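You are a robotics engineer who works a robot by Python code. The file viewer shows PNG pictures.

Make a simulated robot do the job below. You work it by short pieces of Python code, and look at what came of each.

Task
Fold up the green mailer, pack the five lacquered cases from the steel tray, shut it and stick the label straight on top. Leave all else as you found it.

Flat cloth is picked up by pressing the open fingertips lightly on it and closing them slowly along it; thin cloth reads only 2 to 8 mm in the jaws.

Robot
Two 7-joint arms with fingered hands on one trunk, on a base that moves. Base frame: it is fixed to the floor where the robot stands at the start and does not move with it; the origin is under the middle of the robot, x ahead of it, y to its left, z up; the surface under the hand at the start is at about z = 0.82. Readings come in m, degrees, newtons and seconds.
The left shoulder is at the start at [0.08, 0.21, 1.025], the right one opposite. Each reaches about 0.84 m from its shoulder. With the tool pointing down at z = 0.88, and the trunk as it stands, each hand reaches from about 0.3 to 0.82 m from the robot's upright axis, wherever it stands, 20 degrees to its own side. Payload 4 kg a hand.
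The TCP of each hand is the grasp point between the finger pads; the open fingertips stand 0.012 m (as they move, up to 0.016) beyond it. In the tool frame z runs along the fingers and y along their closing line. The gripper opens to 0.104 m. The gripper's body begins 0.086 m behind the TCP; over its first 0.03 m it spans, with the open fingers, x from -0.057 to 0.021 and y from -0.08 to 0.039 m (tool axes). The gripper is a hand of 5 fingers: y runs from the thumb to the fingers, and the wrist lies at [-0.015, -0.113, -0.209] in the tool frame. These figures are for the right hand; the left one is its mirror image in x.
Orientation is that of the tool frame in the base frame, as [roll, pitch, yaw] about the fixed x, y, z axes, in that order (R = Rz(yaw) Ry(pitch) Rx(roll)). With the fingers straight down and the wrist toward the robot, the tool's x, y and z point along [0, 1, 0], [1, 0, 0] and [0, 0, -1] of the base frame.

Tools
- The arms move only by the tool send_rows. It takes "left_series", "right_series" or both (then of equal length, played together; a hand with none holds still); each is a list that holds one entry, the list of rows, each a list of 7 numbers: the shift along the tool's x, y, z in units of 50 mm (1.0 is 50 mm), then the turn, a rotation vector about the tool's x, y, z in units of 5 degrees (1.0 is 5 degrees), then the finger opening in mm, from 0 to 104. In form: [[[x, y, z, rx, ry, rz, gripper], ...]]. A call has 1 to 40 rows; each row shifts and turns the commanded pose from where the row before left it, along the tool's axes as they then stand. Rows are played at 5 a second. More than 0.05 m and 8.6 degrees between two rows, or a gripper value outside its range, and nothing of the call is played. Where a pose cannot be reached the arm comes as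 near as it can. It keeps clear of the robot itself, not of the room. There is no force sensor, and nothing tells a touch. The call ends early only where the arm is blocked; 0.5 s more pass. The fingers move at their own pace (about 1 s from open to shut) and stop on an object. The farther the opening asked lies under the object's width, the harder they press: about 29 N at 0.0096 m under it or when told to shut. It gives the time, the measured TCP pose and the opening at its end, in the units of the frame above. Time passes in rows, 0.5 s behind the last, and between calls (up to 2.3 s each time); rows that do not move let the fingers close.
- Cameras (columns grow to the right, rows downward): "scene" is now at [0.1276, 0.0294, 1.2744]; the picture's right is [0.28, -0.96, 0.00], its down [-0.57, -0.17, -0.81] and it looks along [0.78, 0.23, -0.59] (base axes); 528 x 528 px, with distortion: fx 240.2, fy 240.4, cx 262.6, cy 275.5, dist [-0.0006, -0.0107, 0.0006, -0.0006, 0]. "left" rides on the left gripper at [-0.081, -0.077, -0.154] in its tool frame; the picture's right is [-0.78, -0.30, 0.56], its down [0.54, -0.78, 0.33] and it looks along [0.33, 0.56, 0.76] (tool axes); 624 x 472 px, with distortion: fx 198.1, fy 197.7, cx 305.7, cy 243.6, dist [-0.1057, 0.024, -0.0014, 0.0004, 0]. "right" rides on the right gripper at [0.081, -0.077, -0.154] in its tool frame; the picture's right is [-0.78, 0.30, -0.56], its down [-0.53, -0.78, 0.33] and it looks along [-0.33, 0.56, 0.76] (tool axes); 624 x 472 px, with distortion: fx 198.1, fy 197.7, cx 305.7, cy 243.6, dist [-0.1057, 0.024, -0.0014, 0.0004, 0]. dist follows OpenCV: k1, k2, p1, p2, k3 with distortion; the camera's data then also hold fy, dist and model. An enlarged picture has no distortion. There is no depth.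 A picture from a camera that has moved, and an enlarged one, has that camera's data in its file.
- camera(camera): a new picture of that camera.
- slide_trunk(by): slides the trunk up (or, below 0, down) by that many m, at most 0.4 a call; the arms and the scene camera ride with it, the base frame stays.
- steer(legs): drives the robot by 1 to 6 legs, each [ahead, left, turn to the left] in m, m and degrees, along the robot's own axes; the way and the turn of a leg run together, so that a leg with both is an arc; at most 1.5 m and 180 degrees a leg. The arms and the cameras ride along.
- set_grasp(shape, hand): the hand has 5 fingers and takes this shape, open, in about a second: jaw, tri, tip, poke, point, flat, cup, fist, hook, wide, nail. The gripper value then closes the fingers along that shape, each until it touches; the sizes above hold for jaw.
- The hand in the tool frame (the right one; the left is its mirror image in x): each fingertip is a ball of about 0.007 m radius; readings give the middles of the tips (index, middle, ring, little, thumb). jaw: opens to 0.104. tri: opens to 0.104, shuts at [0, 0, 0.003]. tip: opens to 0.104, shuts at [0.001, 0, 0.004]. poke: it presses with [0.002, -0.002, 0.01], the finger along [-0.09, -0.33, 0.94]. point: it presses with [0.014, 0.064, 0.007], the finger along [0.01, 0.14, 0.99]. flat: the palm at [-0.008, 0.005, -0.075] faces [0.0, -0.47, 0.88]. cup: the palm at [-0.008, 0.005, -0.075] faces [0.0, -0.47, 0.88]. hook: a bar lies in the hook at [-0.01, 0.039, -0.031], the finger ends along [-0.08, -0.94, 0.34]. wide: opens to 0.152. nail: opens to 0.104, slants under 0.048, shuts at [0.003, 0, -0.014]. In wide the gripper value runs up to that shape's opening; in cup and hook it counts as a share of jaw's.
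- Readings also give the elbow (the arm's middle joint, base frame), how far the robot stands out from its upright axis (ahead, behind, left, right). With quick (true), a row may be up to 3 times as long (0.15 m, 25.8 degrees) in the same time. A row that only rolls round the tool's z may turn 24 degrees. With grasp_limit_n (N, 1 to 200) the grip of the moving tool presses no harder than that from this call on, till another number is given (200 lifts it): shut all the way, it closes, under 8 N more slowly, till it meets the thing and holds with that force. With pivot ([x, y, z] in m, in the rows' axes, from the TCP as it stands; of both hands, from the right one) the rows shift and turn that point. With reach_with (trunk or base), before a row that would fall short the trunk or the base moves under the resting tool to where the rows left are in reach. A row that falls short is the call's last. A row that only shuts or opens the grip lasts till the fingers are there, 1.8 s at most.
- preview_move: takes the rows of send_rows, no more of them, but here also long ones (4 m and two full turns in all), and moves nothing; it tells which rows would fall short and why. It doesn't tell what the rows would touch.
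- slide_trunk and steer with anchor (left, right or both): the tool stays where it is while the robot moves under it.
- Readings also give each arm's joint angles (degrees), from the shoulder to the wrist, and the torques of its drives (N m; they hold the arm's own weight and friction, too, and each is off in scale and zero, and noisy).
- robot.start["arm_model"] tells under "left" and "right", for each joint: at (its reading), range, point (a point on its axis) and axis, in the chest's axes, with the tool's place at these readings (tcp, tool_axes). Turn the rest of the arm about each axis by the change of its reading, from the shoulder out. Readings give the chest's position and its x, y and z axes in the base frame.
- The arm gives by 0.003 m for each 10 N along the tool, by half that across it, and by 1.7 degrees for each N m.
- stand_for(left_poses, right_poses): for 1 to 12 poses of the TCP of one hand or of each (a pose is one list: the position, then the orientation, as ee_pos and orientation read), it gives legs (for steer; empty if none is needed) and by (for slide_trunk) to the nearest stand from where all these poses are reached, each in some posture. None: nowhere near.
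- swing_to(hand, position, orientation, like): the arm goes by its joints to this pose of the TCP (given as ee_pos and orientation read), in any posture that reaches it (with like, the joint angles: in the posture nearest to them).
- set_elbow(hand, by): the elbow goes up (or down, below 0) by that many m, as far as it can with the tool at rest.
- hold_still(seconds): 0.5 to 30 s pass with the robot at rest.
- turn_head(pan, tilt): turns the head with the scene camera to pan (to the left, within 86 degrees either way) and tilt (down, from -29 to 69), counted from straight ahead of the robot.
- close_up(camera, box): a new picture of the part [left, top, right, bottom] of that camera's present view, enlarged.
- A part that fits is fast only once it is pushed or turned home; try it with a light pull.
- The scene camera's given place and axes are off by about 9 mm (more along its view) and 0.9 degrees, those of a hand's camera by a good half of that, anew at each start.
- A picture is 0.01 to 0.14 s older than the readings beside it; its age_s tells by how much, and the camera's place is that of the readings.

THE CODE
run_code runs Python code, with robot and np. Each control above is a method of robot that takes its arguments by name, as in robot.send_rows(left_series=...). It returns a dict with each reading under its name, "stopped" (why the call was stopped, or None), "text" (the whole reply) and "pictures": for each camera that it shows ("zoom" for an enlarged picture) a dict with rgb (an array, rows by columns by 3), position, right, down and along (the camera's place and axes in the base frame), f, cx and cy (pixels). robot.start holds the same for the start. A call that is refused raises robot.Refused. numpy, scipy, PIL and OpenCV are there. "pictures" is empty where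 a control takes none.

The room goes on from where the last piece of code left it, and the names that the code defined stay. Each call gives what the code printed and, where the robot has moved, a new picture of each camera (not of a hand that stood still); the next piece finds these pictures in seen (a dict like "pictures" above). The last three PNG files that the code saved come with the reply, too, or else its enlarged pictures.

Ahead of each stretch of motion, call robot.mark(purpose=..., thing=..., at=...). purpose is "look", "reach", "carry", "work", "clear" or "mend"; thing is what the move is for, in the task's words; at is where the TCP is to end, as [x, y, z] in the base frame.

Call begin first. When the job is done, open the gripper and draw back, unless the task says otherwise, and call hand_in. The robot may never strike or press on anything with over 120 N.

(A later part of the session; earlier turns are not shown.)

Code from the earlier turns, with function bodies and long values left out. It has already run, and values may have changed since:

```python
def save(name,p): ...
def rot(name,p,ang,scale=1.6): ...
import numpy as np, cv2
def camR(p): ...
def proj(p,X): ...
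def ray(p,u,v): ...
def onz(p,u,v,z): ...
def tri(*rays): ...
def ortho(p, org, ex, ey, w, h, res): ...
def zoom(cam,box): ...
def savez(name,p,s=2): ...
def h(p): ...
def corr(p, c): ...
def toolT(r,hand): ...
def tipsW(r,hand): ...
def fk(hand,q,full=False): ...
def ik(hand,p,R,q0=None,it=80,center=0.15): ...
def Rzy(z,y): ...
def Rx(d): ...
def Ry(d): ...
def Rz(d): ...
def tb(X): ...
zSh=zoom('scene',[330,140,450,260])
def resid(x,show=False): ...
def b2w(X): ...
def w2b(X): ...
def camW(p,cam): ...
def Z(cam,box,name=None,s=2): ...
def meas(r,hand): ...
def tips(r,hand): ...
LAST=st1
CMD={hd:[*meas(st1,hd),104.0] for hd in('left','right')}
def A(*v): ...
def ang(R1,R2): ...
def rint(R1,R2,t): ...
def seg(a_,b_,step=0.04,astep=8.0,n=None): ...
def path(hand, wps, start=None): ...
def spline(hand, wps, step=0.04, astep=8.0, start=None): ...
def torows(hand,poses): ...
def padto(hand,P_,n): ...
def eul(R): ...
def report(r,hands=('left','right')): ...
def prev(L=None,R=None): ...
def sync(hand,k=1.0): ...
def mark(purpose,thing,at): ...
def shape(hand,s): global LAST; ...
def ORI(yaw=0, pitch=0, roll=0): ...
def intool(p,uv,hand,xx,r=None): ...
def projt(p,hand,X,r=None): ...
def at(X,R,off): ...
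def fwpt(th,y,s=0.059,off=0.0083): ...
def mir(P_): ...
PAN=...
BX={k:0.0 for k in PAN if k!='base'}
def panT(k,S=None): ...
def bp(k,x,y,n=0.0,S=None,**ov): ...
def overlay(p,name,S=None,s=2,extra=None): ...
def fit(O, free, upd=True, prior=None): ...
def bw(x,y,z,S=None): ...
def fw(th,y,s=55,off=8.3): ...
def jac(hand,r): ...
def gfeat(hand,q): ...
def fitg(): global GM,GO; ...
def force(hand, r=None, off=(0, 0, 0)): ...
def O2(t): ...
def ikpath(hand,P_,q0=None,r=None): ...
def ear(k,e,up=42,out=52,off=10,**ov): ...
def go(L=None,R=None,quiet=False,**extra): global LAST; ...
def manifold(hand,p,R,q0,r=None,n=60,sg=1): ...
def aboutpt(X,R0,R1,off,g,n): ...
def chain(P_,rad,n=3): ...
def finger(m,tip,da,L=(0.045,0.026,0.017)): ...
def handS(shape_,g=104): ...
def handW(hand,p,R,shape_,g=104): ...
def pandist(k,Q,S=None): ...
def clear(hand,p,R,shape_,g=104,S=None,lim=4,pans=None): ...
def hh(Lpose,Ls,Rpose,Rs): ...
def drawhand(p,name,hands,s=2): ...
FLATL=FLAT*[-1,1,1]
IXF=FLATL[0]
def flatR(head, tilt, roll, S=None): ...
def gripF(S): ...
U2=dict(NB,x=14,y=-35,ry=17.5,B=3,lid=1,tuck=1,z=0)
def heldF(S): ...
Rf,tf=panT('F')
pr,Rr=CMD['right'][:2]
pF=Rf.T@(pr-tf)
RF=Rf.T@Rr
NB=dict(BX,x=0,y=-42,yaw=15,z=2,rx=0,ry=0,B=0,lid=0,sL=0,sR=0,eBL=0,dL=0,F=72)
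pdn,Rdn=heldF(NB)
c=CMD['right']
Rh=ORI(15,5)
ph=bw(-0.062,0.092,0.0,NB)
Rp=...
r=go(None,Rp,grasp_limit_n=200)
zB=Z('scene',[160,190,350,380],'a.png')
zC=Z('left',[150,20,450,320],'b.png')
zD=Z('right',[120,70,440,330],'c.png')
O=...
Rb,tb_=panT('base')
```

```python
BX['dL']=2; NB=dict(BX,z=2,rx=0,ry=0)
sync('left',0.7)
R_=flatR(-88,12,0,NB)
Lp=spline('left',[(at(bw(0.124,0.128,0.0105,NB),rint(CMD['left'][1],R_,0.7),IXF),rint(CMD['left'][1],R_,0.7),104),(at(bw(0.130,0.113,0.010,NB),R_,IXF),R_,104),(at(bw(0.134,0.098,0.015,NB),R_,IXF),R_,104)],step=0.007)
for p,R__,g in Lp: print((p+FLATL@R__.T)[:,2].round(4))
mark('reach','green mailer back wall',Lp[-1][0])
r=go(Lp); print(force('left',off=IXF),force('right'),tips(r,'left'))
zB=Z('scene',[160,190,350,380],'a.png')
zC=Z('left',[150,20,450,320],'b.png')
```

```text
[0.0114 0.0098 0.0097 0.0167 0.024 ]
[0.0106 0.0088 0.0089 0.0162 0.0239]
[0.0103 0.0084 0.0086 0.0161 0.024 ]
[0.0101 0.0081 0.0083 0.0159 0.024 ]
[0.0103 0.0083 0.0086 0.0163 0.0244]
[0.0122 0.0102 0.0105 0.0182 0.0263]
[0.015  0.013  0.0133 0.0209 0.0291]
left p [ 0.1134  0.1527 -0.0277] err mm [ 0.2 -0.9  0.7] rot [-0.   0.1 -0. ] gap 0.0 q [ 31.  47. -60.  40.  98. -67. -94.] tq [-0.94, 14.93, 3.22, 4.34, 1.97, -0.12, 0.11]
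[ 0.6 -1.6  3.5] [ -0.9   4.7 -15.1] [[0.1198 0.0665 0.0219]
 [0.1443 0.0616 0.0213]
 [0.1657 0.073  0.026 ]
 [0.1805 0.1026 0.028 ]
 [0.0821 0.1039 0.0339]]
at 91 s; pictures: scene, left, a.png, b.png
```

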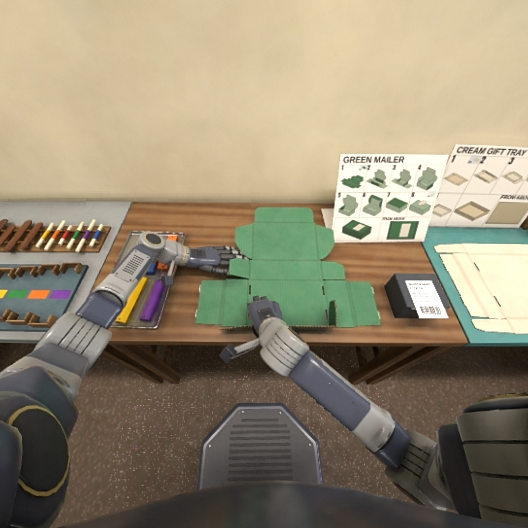

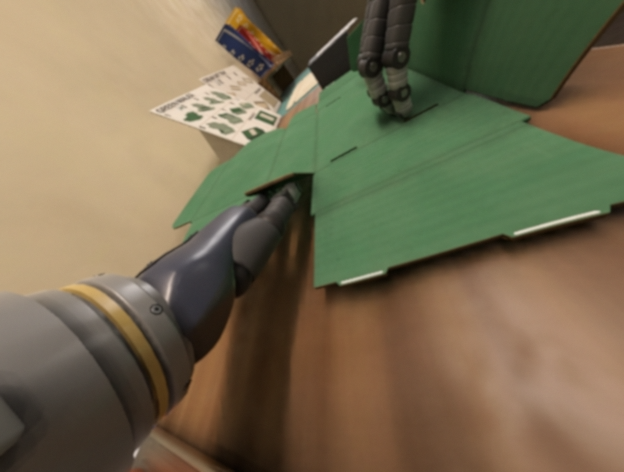

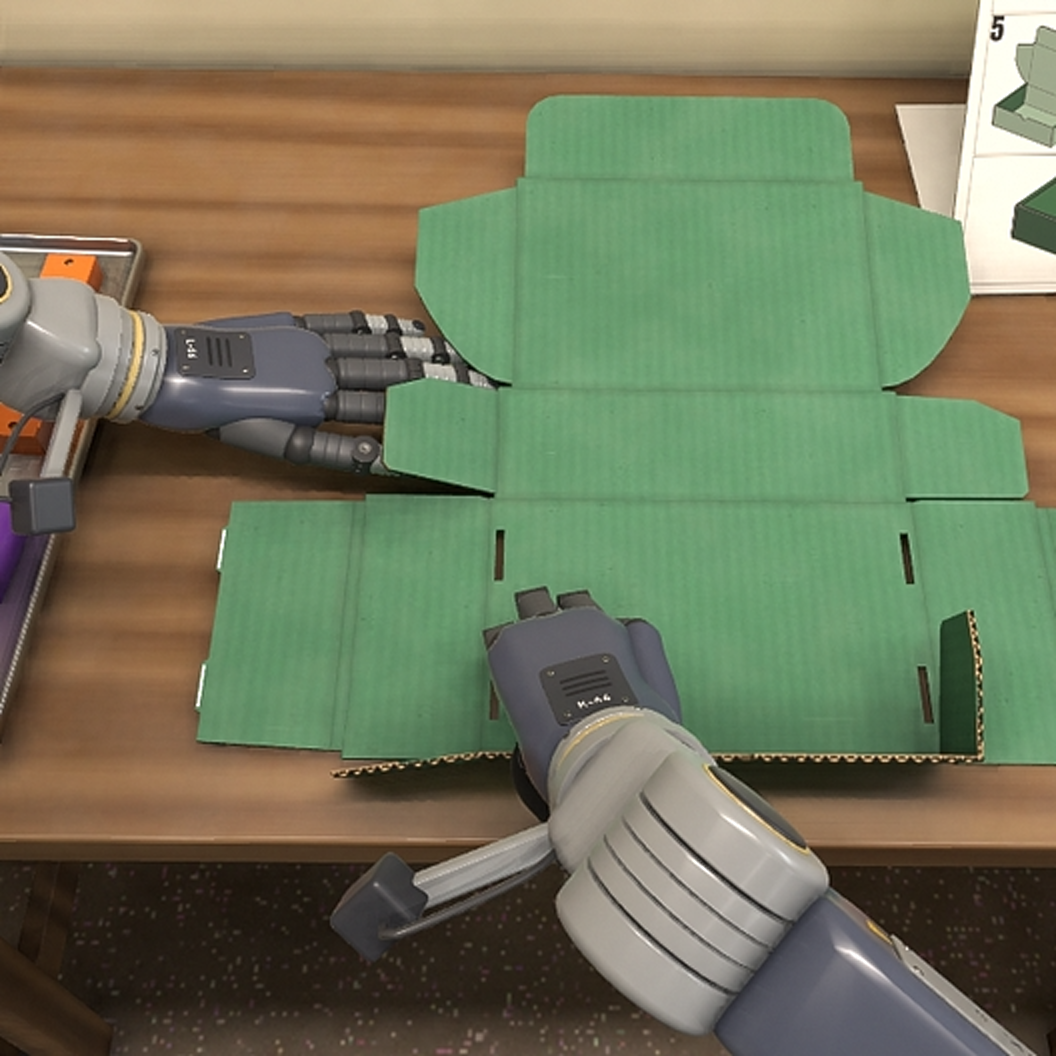

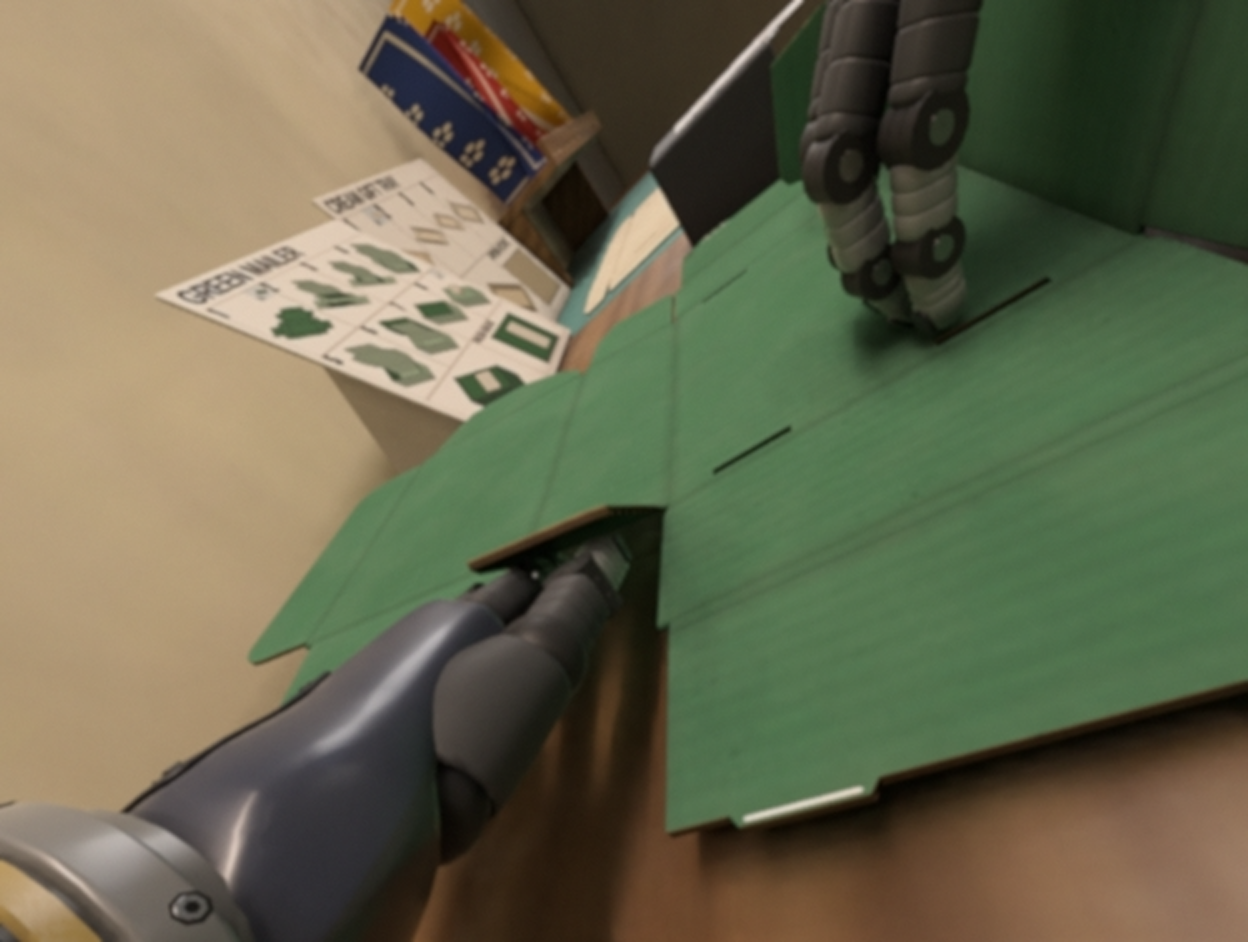

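```python
BX.update(yaw=0,x=0,y=-55,B=10)
O=[(zB,(499,555),'base',(39.5,112,1)),(zB,(907,558),'base',(39.5,-112,1)),(zB,(926,694),'base',(-39.5,-112,1)),(zB,(196,741),'iL',(-68.4,261,1)),(zB,(231,502),'iL',(68.4,261,1)),(zB,(419,210),'dL',(261.5,167,1)),(zB,(961,222),'dR',(261.5,-167,1)),(zB,(386,386),'eBL',(126.5,185,1)),(zB,(512,385),'lid',(145,107.5,1)),(zB,(518,179),'lid',(289.5,107.5,1)),(zB,(333,774),'eFL',(-125.4,185)),(zB,(981,759),'F',(-143,-115)),(zB,(971,612),'eFR',(-125.4,-185)),(zB,(1020,419),'eBR',(126.5,-185,1)),
(zC,(752,450),'base',(39.5,112,1)),(zC,(994,310),'base',(-39.5,112,1)),(zC,(667,830),'iL',(68.4,261,1)),(zC,(470,564),'eBL',(126.5,185,1)),(zC,(607,506),'eBL',(81,185,1)),(zC,(664,507),'base',(76,116,1)),(zC,(306,645),'lid',(289.5,104,1))]
fit(O,['x','y','z','yaw','rx','ry','F','B','lid','sL','eFL','eFR','eBL','dL'])
Rb,tb_=panT('B'); print(((tips(LAST,'left')-tb_)@Rb*1000).round(), LAST['left_fingertips'])
Rb,tb_=panT('base'); print(((tips(LAST,'right')-tb_)@Rb*1000).round())
zS2=Z('scene',[300,140,460,300],'a.png'); zSw=camW(zSh,'scene')
zD=Z('right',[150,70,410,280],'b.png'); zE=Z('scene',[200,230,270,300],'c.png')
zB0=None
print('sheet then', onz(zSw,*h((758,905)),0), 'left', onz(zB,*h((893,270)),0),'now',onz(zB,*h((972,293)),0))
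```

```text
{'x': -6.9, 'y': -59.7, 'z': 7.8, 'yaw': -1.1, 'rx': -0.3, 'ry': -3.7, 'F': 73.3, 'B': 11.7, 'lid': -5.6, 'sL': 2.7, 'eFL': -6.3, 'eFR': 86.9, 'eBL': 30.6, 'dL': 7.5} res mm [1.6 1.5 1.7 1.1 1.2 0.7 0.6 3.  0.7 1.7 0.9 1.8 0.3 0.3 1.4 2.2 1.3 2.3 3.2 0.1 0.3]
[[125. 129.  -4.]
 [149. 124. -11.]
 [170. 136. -12.]
 [185. 166. -14.]
 [ 91. 165.  18.]] [[-0.012, 0.0961, -0.0239], [0.0109, 0.1054, -0.0206], [0.0342, 0.1004, -0.027], [0.0549, 0.0761, -0.0361], [-0.041, 0.0566, -0.0477]]
[[ -28.  106.   10.]
 [ -24.   89.    8.]
 [ -19.   73.   11.]
 [ -16.   59.   28.]
 [-123.   74.    5.]]
sheet then [ 0.2337 -0.5468  0.    ] left [ 0.2562 -0.2018  0.    ] now [ 0.2359 -0.2497  0.    ]
at 91 s; pictures: a.png, b.png, c.png
```

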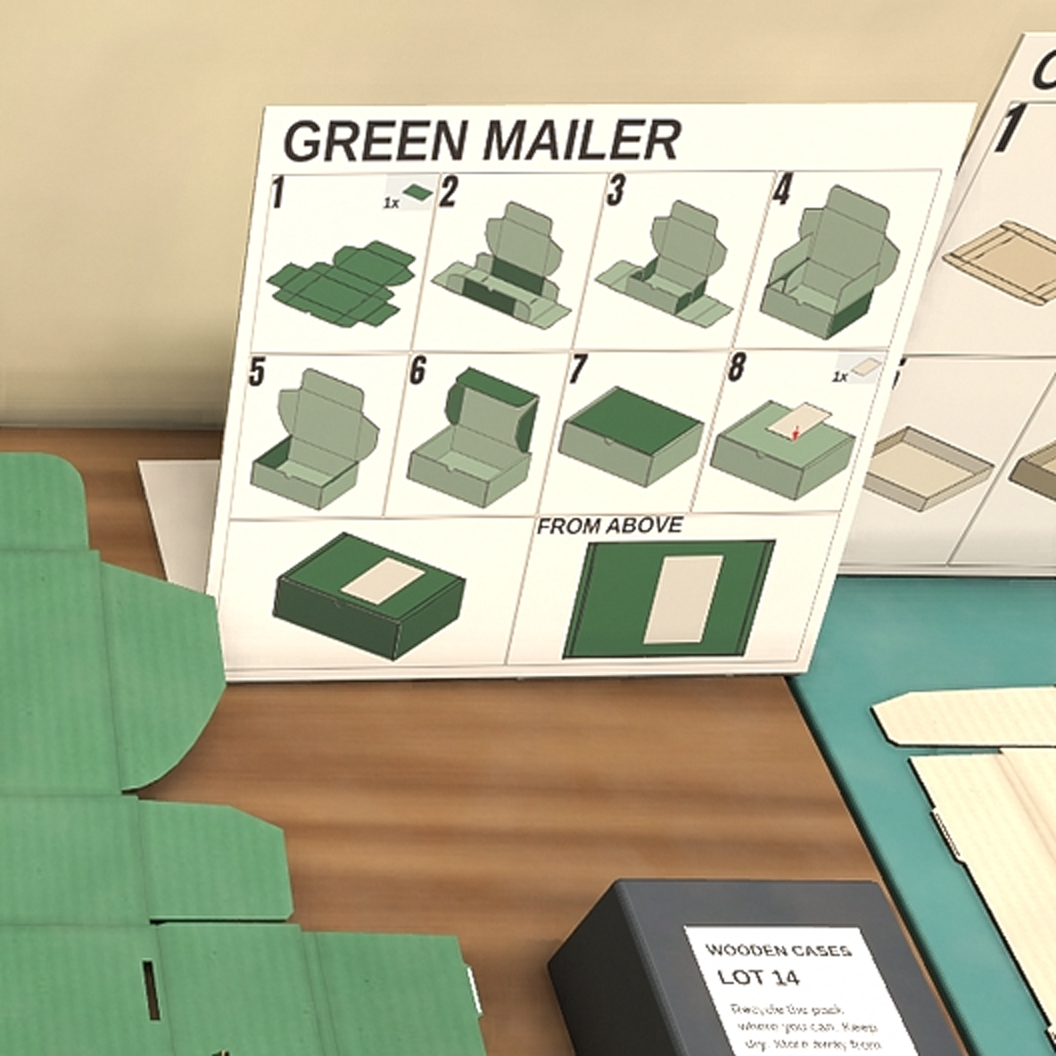

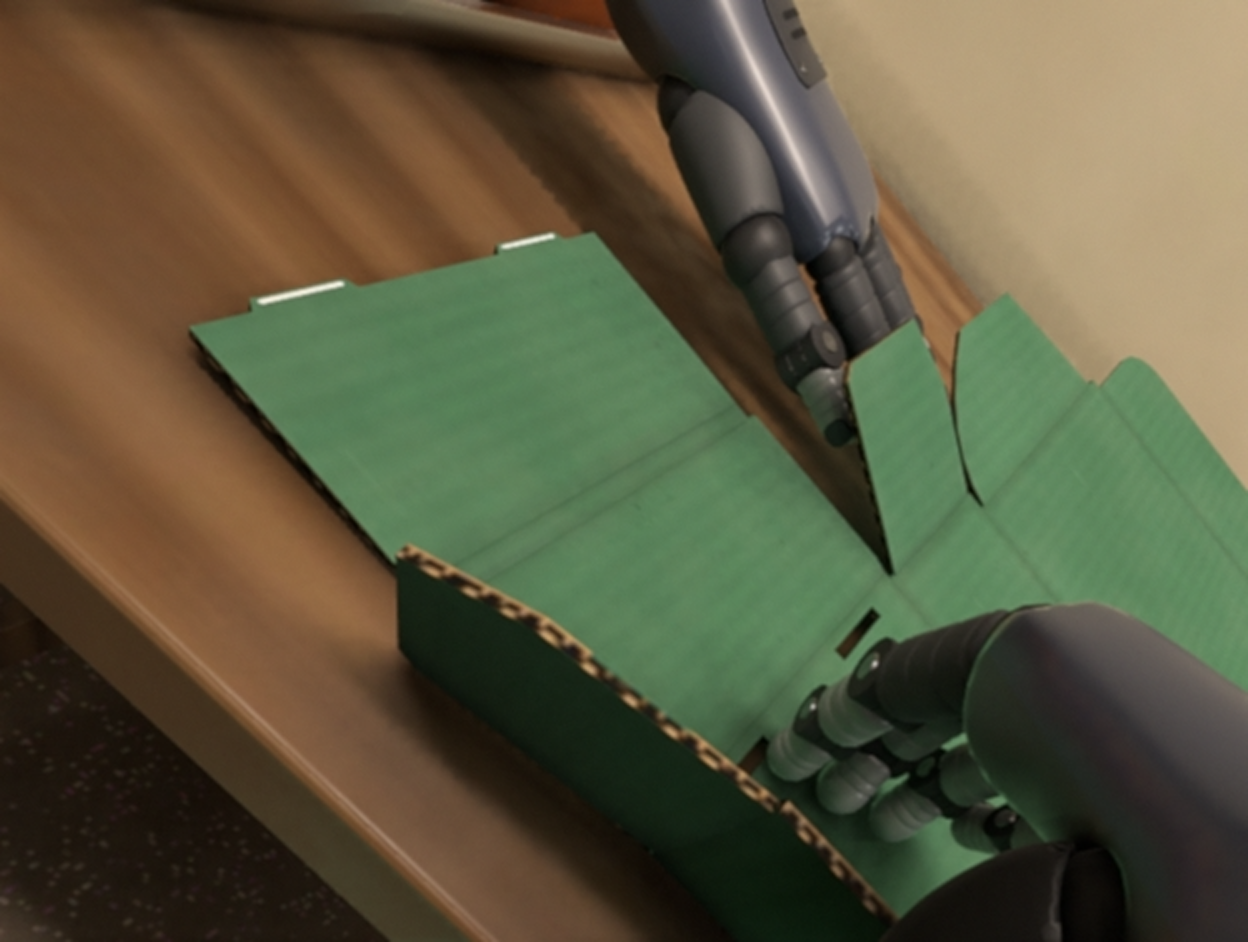

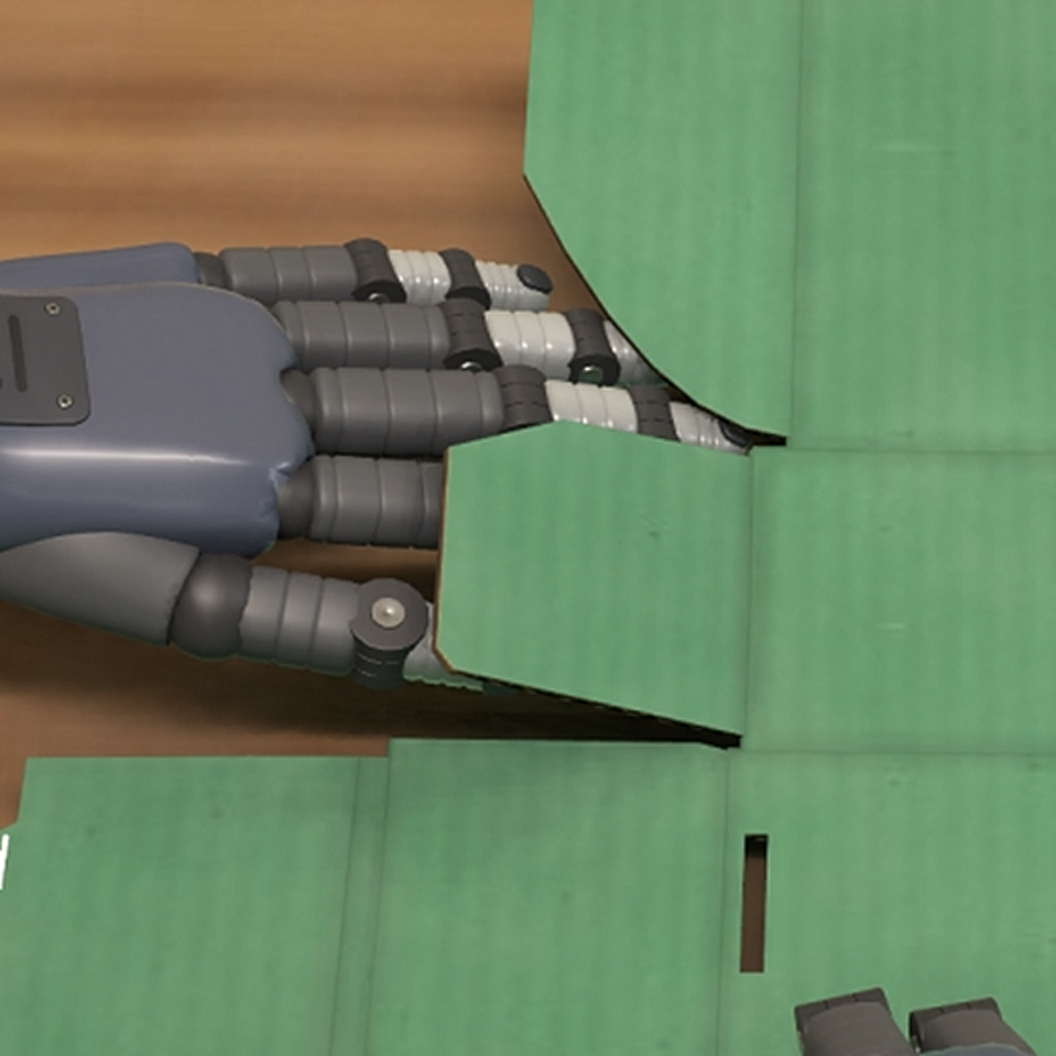

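```python
FLATL=np.array(LAST['left_fingertips']); FLAT=FLATL*[-1,1,1]; IXF=FLATL[0]
NB=dict(BX,z=2,rx=0,ry=0,lid=0,eBL=0,dL=0); HF=handS('flat'); allS=np.vstack([v for k,v in HF.items()]); allS[:,0]*=-1
def flapneed(k,Q,S):
    # bend (deg) of flap k needed to clear spheres
    need=0
    for b in range(0,61,5):
        d,L=pandist(k,Q,dict(S,**{k:b}))
        inside=np.array([cv2.pointPolygonTest(np.array(PAN[k][3],'float32'),(float(x),float(y)),False)>=0 for x,y in L[:,:2]])
        if (d>-1).all() and not (inside&(L[:,2]>0)&(L[:,2]<45)).any(): return b
    return 65
def evalp(th,head,tilt,roll,rr,yy):
    S=dict(NB,B=th); R_=flatR(head,tilt,roll); p=at(bp('B',74.7+rr,yy,-8.3,S=S),R_,IXF)
    Q=np.hstack([allS[:,:3]@R_.T+p,allS[:,3:]]); Rb,tb_=panT('B',S); L=(Q[:,:3]-tb_)@Rb*1000
    m=(L[:,1]<112)&(L[:,0]>75); pen=(L[m,2]+Q[m,3]*1000+1.3).max() if m.any() else 0
    p=p-Rb[:,2]*pen/1000; Q[:,:3]-=Rb[:,2]*pen/1000
    near=L[:,1]<200
    return p,R_,round(pen),flapneed('eBL',Q[near],S),flapneed('dL',Q[near],S),round((Q[:,2]-Q[:,3]).min()*1000),round(np.min(np.where(Q[:,1]+Q[:,3]>0.29,Q[:,2]-Q[:,3],1))*1000)
SH=b2w(LAST['chest position'])+A(0.077,0.21,0)
for th in (30,50,70,90,110,135):
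    res=[]
    for head in (-85,-92,-99,-106):
        for tilt in (-5,5,15,25,35):
            for roll in (0,15,30,45,60,75):
                p,R_,pen,e1,e2,zt,ztr=evalp(th,head,tilt,roll,62,102)
                w=p+R_@A(0.015,-0.113,-0.209); d=np.linalg.norm(w-SH)
                if zt>4 and ztr>36 and d<0.585: res.append((e1+e2+pen*1.5+roll*0.1,head,tilt,roll,pen,e1,e2,zt,ztr,round(d,3)))
    res.sort(); print(th); 
    for x in res[:4]: print('   ',x)
```

```text
30
    (79.5, -85, 15, 30, 11, 30, 30, 8, 106, np.float64(0.557))
    (100.5, -85, 15, 15, 6, 65, 25, 14, 111, np.float64(0.568))
    (102.5, -92, 35, 15, 14, 35, 45, 6, 1000, np.float64(0.566))
    (105.5, -85, 25, 30, 15, 40, 40, 5, 142, np.float64(0.542))
50
    (36.5, -99, 15, 45, 8, 0, 20, 24, 49, np.float64(0.577))
    (47.5, -106, 35, 15, 4, 0, 40, 34, 1000, np.float64(0.584))
    (47.5, -99, 35, 0, 5, 0, 40, 30, 1000, np.float64(0.582))
    (55.5, -106, 25, 45, 14, 0, 30, 28, 84, np.float64(0.584))
70
    (11.5, -106, 35, 0, 1, 0, 10, 46, 1000, np.float64(0.579))
    (11.5, -99, 25, 0, 1, 0, 10, 47, 182, np.float64(0.575))
    (13.0, -106, 25, 15, 1, 0, 10, 50, 187, np.float64(0.581))
    (13.0, -92, 15, 0, 2, 0, 10, 49, 142, np.float64(0.57))
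90
    (0.0, -106, 25, 0, 0, 0, 0, 54, 1000, np.float64(0.576))
    (0.0, -106, 35, 0, 0, 0, 0, 53, 1000, np.float64(0.556))
    (0.0, -99, 15, 0, 0, 0, 0, 56, 149, np.float64(0.573))
    (0.0, -99, 25, 0, 0, 0, 0, 54, 190, np.float64(0.552))
110
    (0.0, -106, 15, 0, 0, 0, 0, 55, 148, np.float64(0.579))
    (0.0, -106, 25, 0, 0, 0, 0, 53, 189, np.float64(0.556))
    (0.0, -99, 5, 0, 0, 0, 0, 56, 97, np.float64(0.579))
    (0.0, -99, 15, 0, 0, 0, 0, 55, 148, np.float64(0.554))
135
    (0.0, -106, 15, 0, 0, 0, 0, 44, 137, np.float64(0.561))
    (0.0, -106, 25, 0, 0, 0, 0, 42, 177, np.float64(0.537))
    (0.0, -106, 35, 0, 0, 0, 0, 40, 1000, np.float64(0.516))
    (0.0, -99, 5, 0, 0, 0, 0, 45, 85, np.float64(0.563))
at 91 s; pictures: none, as the robot has not moved
```

```python
def bwpose(th,rr,yy,head,tilt,roll=0,off=8.3):
    R_=flatR(head,tilt,roll); return (at(bp('B',74.7+rr,yy,-off,S=dict(NB,B=th)),R_,IXF),R_,104)
print(CMD['left'][0]+CMD['left'][1]@IXF, bp('B',74.7+52,129,-8.3,S=dict(NB,B=30)))
Lp=[tuple(CMD['left'])]+spline('left',[bwpose(38,53,128,-82,11),bwpose(55,57,122,-88,12),bwpose(72,60,114,-94,16)],step=0.008)
Rp=path('right',[(CMD['right'][0]+A(0,0,-0.006),None,84,0.003)])
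prev(Lp,Rp)
mark('work','green mailer back wall',Lp[-1][0])
r=go(Lp,Rp); print(force('left',off=IXF),force('right'),tips(r,'left'),tips(r,'right'))
zB=Z('scene',[160,170,360,370]); overlay(zB,'a.png',dict(NB,B=65))
zD=Z('right',[120,20,440,330]); overlay(zD,'b.png',dict(NB,B=65))
```

```text
[0.1196 0.0673 0.0212] [0.1195 0.0669 0.0208]
every row is in reach
left fingertips at the last pose, as now bent (base frame): [[0.904, 0.273, 0.878], [0.92, 0.254, 0.876], [0.944, 0.25, 0.882], [0.974, 0.264, 0.885], [0.897, 0.326, 0.892]]
right fingertips at the last pose, as now bent (base frame): [[0.777, 0.318, 0.819], [0.775, 0.301, 0.819], [0.773, 0.284, 0.822], [0.771, 0.27, 0.838], [0.678, 0.323, 0.811]]
left p [0.1165 0.1406 0.0127] err mm [ 0.1  0.8 -0.3] rot [0.1 0.1 0.5] gap 0.0961 q [  21.   58.  -59.   30.   99.  -80. -100.] tq [-0.92, 16.03, 2.89, 4.24, 2.12, -1.01, -0.02]
right p [-0.0824  0.029   0.0097] err mm [ 1.3 -1.8 12.7] rot [ 0.4 -2.1 -0.5] gap 0.0852 q [-84.  -9.  33. 108. -23. -65.  41.] tq [0.08, 1.25, 0.81, -1.92, 1.74, -0.18, -0.08]
[-2.2 -1.5  5. ] [  4.6   7.9 -23.6] [[0.0949 0.0517 0.0642]
 [0.118  0.0417 0.0499]
 [0.1419 0.0509 0.0507]
 [0.1659 0.0695 0.0637]
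 [0.072  0.0987 0.0712]] [[-0.0361  0.0472  0.0124]
 [-0.0337  0.0305  0.0105]
 [-0.0287  0.0141  0.0149]
 [-0.0263 -0.0002  0.0313]
 [-0.13    0.0164  0.0002]]
at 93 s; pictures: scene, right, left, a.png, b.png
```

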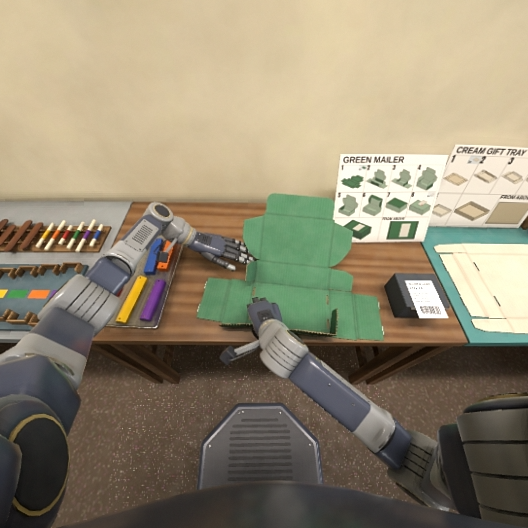

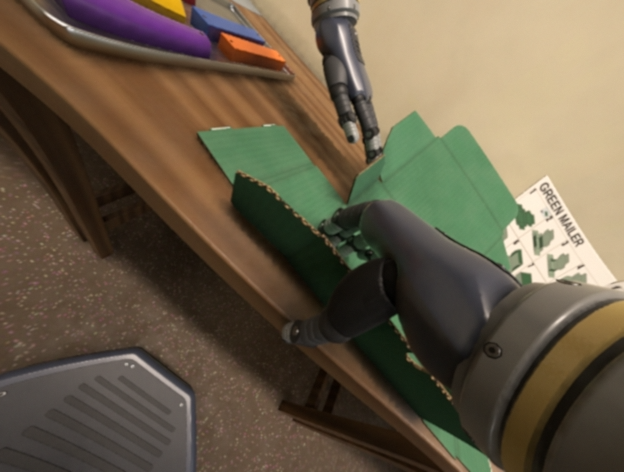

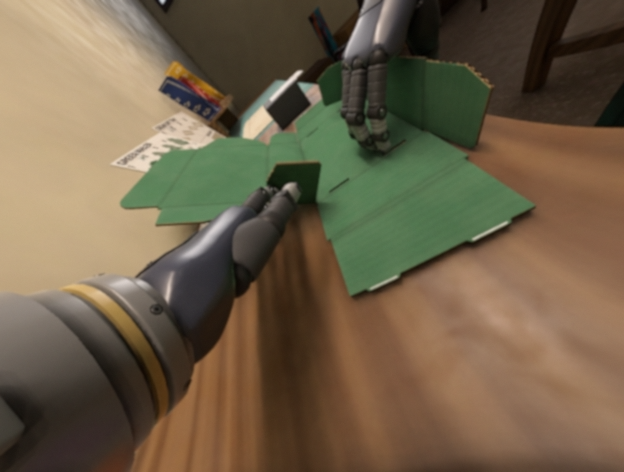

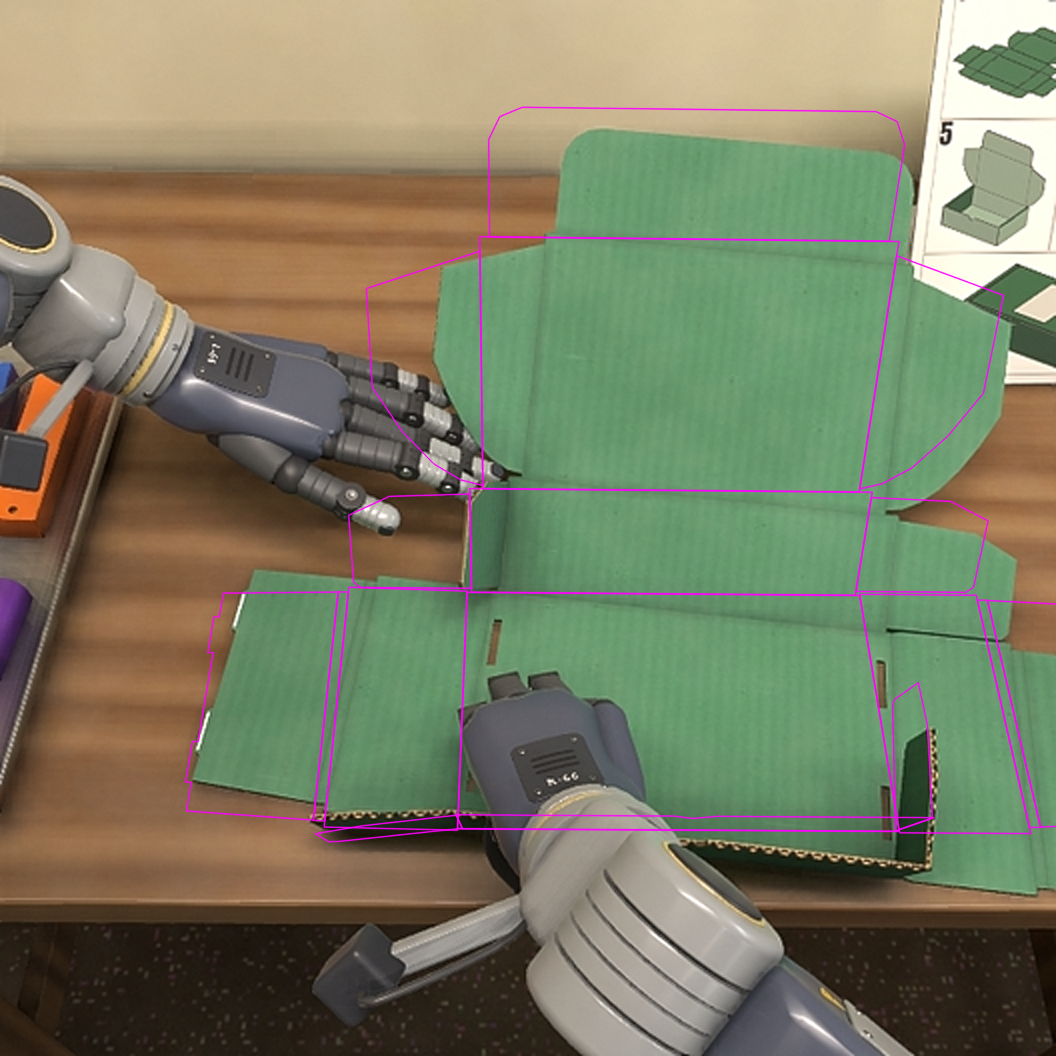

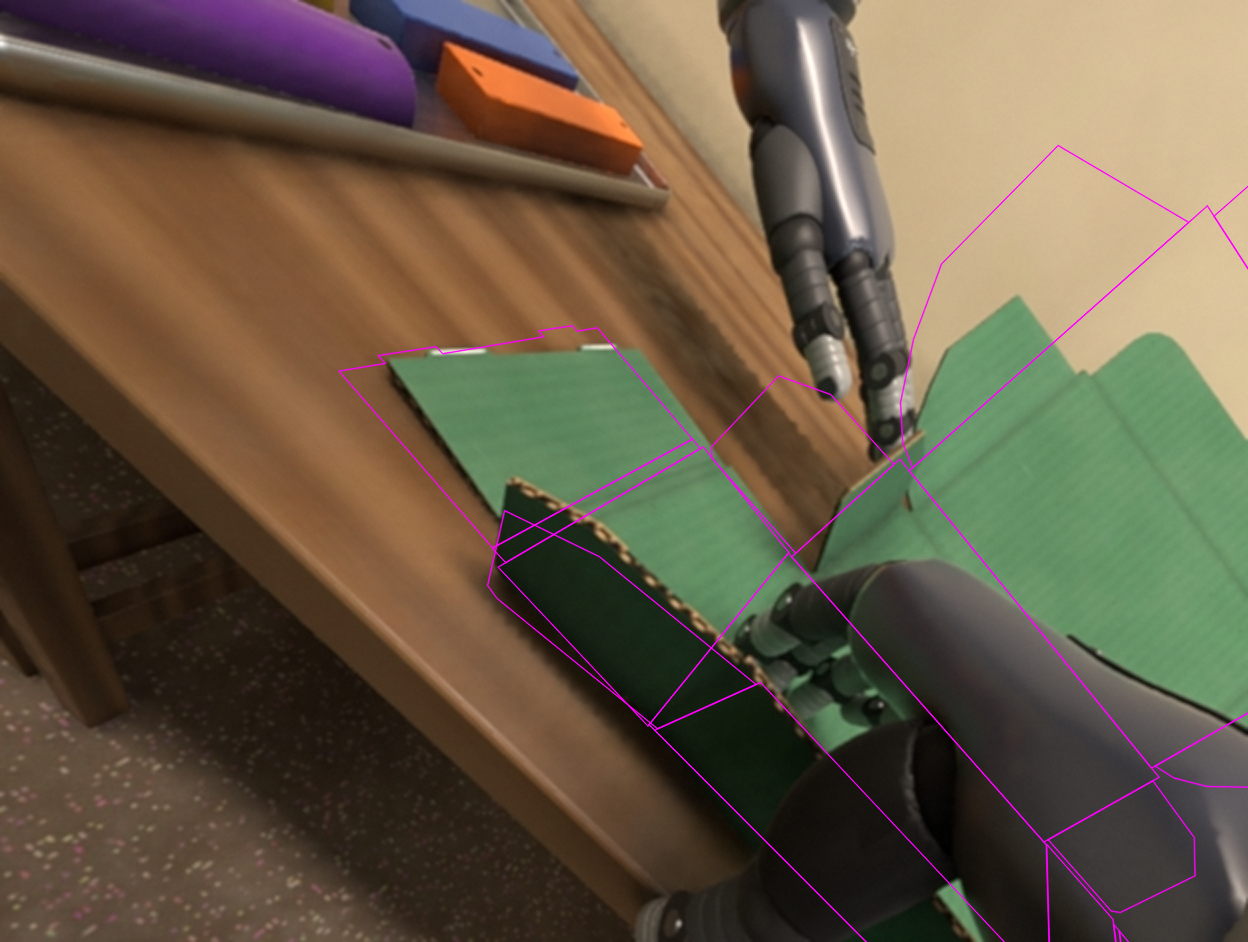

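```python
savez('a.png',zB)
zC=Z('left',[110,40,550,310],'b.png')
zE=Z('scene',[215,230,285,300],'c.png')
```

```text
at 94 s; pictures: a.png, b.png, c.png
```

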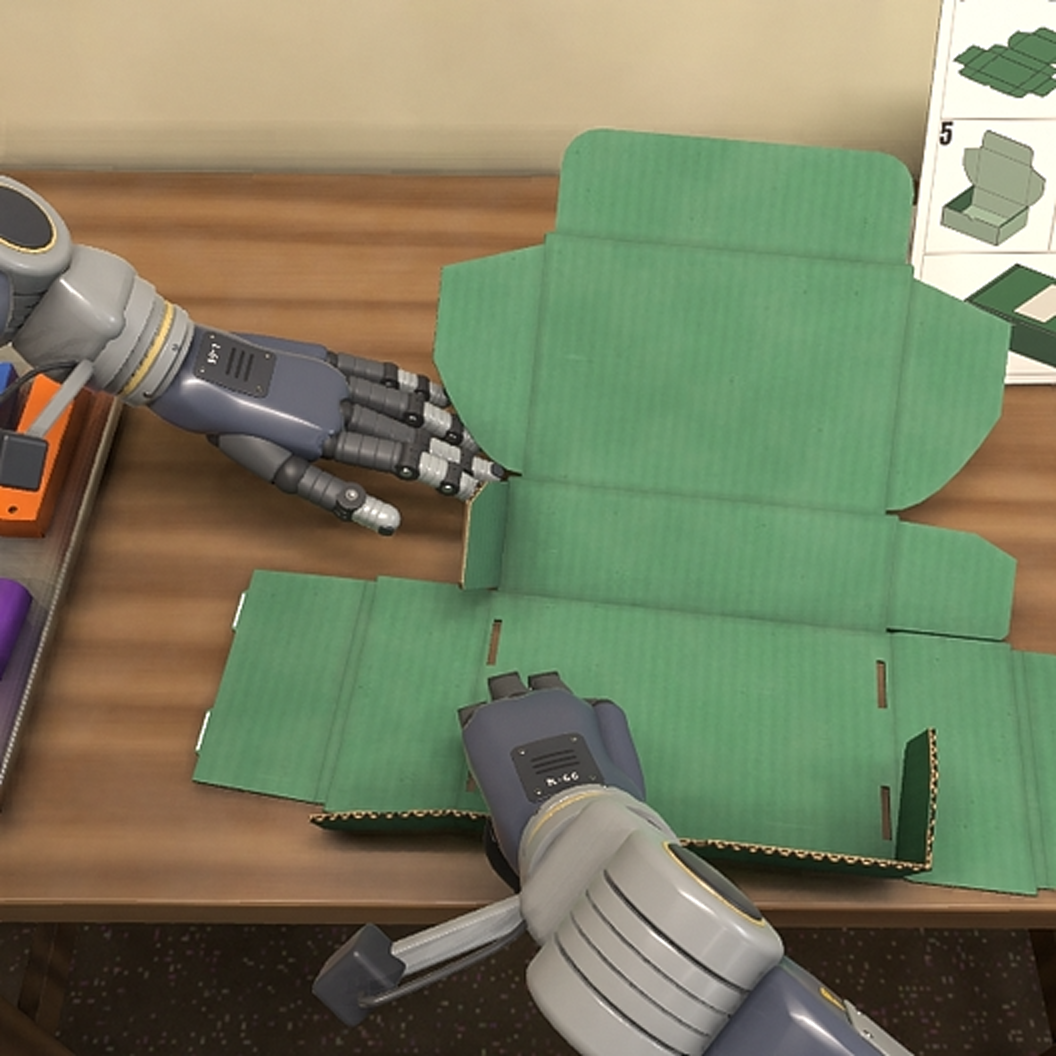

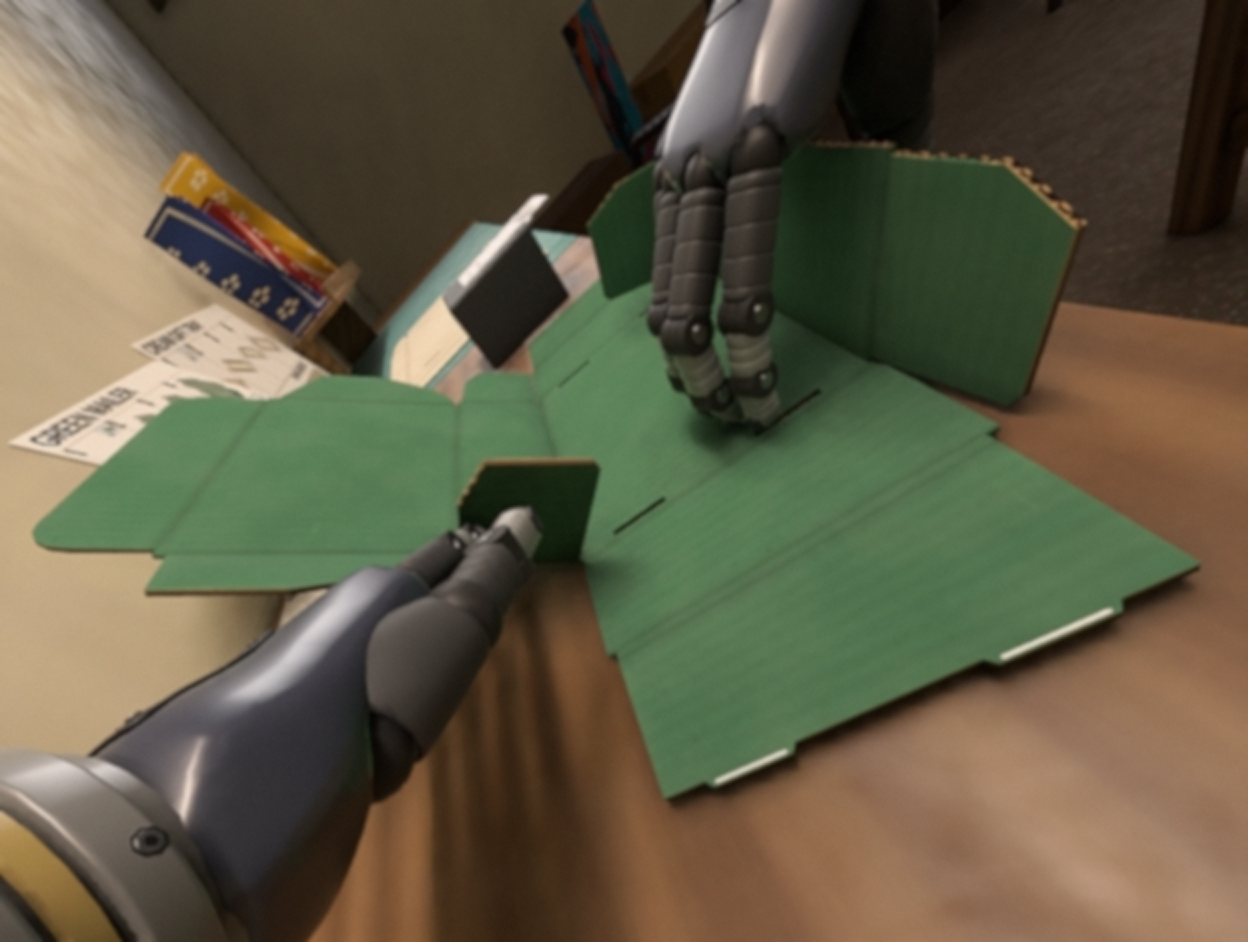

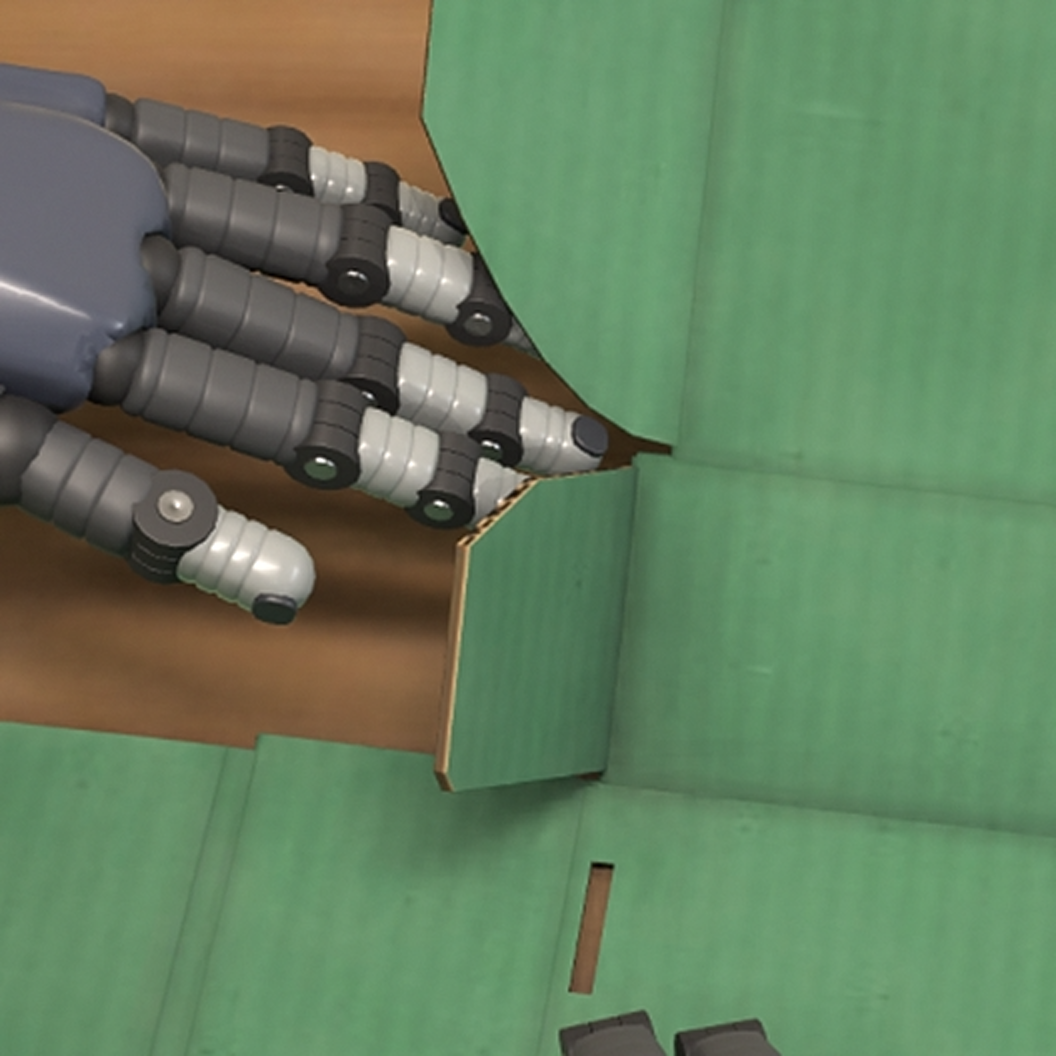

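```python
BX.update(yaw=-7,x=-15,y=-62,B=35,eBL=65,z=3,ry=0,lid=0)
O=[(zB,(494,642),'base',(39.5,112,1)),(zB,(881,684),'base',(39.5,-112,1)),(zB,(886,812),'base',(-39.5,-112,1)),(zB,(192,779),'iL',(-68.4,261,1)),(zB,(255,570),'iL',(68.4,261,1)),(zB,(441,267),'dL',(261.5,167,1)),(zB,(1009,324),'dR',(261.5,-167,1)),(zE,(462,541),'eBL',(126.5,185)),(zE,(672,446),'lid',(145,107.5,1)),(zB,(546,234),'lid',(289.5,107.5,1)),(zB,(312,819),'eFL',(-125.4,185)),(zB,(929,867),'F',(-143,-115)),(zB,(934,730),'eFR',(-125.4,-185)),(zB,(1016,561),'eBR',(126.5,-185,1)),
(zC,(639,515),'base',(39.5,112,1)),(zC,(669,796),'iL',(68.4,261,1)),(zC,(1198,565),'iL',(-68.4,261,1)),(zC,(482,461),'eBL',(126.5,185)),(zC,(594,461),'eBL',(81,185)),(zC,(152,553),'lid',(289.5,104,1)),(zC,(146,592),'dL',(261.5,167)),(zC,(1084,222),'eFL',(-125.4,185))]
fit(O,['x','y','z','yaw','rx','ry','F','B','lid','sL','eFL','eFR','eBL','dL'])
Rb,tb_=panT('B'); print(((tips(LAST,'left')-tb_)@Rb*1000).round(), LAST['left_fingertips'])
Rb,tb_=panT('base'); print(((tips(LAST,'right')-tb_)@Rb*1000).round())
print(bp('dR',261,-167),bp('dR',206,-167),bp('tuck',340,-102),bp('iR',68,-261),bp('iR',-68,-261))
```

```text
{'x': -18.7, 'y': -66.0, 'z': -0.3, 'yaw': -7.6, 'rx': 0.5, 'ry': 0.3, 'F': 73.2, 'B': 39.5, 'lid': 3.5, 'sL': 1.4, 'eFL': -9.0, 'eFR': 86.2, 'eBL': 70.9, 'dL': 22.0} res mm [0.4 0.6 0.7 0.8 0.6 1.5 6.6 1.7 2.7 3.7 1.1 1.3 0.4 0.5 3.6 2.7 2.7 1.5 0.5 1.4 1.8 0.6]
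[[132. 132.  35.]
 [142. 125.   9.]
 [160. 138.  -5.]
 [184. 159.  -8.]
 [114. 176.  58.]] [[-0.0144, 0.0991, -0.0316], [0.0095, 0.1041, -0.0159], [0.0325, 0.0934, -0.0191], [0.0549, 0.0761, -0.0361], [-0.041, 0.0566, -0.0477]]
[[ -32.  110.   12.]
 [ -28.   94.   10.]
 [ -21.   78.   14.]
 [ -16.   65.   31.]
 [-121.   67.   -1.]]
[ 0.1714 -0.261   0.1211] [ 0.1314 -0.2553  0.0838] [ 0.2368 -0.2047  0.176 ] [ 0.0141 -0.3337 -0.0029] [-0.1207 -0.3158 -0.0023]
at 94 s; pictures: none, as the robot has not moved
```

```python
c=CMD['left']
mark('clear','green mailer back wall',A(0.07,0.17,0.12))
Lp=spline('left',[(c[0]+A(0.012,0.035,-0.002),c[1],104),(c[0]+A(0.0,0.07,0.04),rint(c[1],ORI(-30,15,-35),0.3),104),(A(0.07,0.17,0.12),ORI(-30,15,-35),104)],step=0.025)
for p,R__,g in Lp[2:]: print(clear('left',p,R__,'flat',S=dict(BX,B=22,eBL=40,dL=5),lim=3))
print(ORI(-30,15,-35)[:,2]); prev(Lp)
r=go(Lp); shape('left','nail')
zB=Z('scene',[160,170,360,370],'a.png')
zD=Z('right',[120,20,440,330],'b.png')
```

```text
[]
[]
[]
[]
[]
[]
[]
[]
[]
[-0.0529 -0.6092 -0.7912]
every row is in reach
left fingertips at the last pose, as now bent (base frame): [[0.99, 0.337, 0.987], [1.007, 0.339, 0.968], [1.022, 0.358, 0.966], [1.021, 0.391, 0.954], [0.949, 0.361, 1.013]]
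left p [0.0708 0.17   0.1196] err mm [ 0.8 -0.  -0.4] rot [-0.4 -0.1 -0. ] gap 0.0961 q [ 62.  38. -68.  85.  82. -60. -14.] tq [0.28, 9.18, 2.82, 3.93, 0.63, 0.7, -0.12]
left nail 0.0999 [[-0.0002, 0.0589, 0.0024], [0.0091, -0.0042, -0.0421], [0.0243, -0.007, -0.0512], [0.0379, -0.0088, -0.0548], [-0.007, -0.0528, 0.0041]]
at 99 s; pictures: scene, left, a.png, b.png
```

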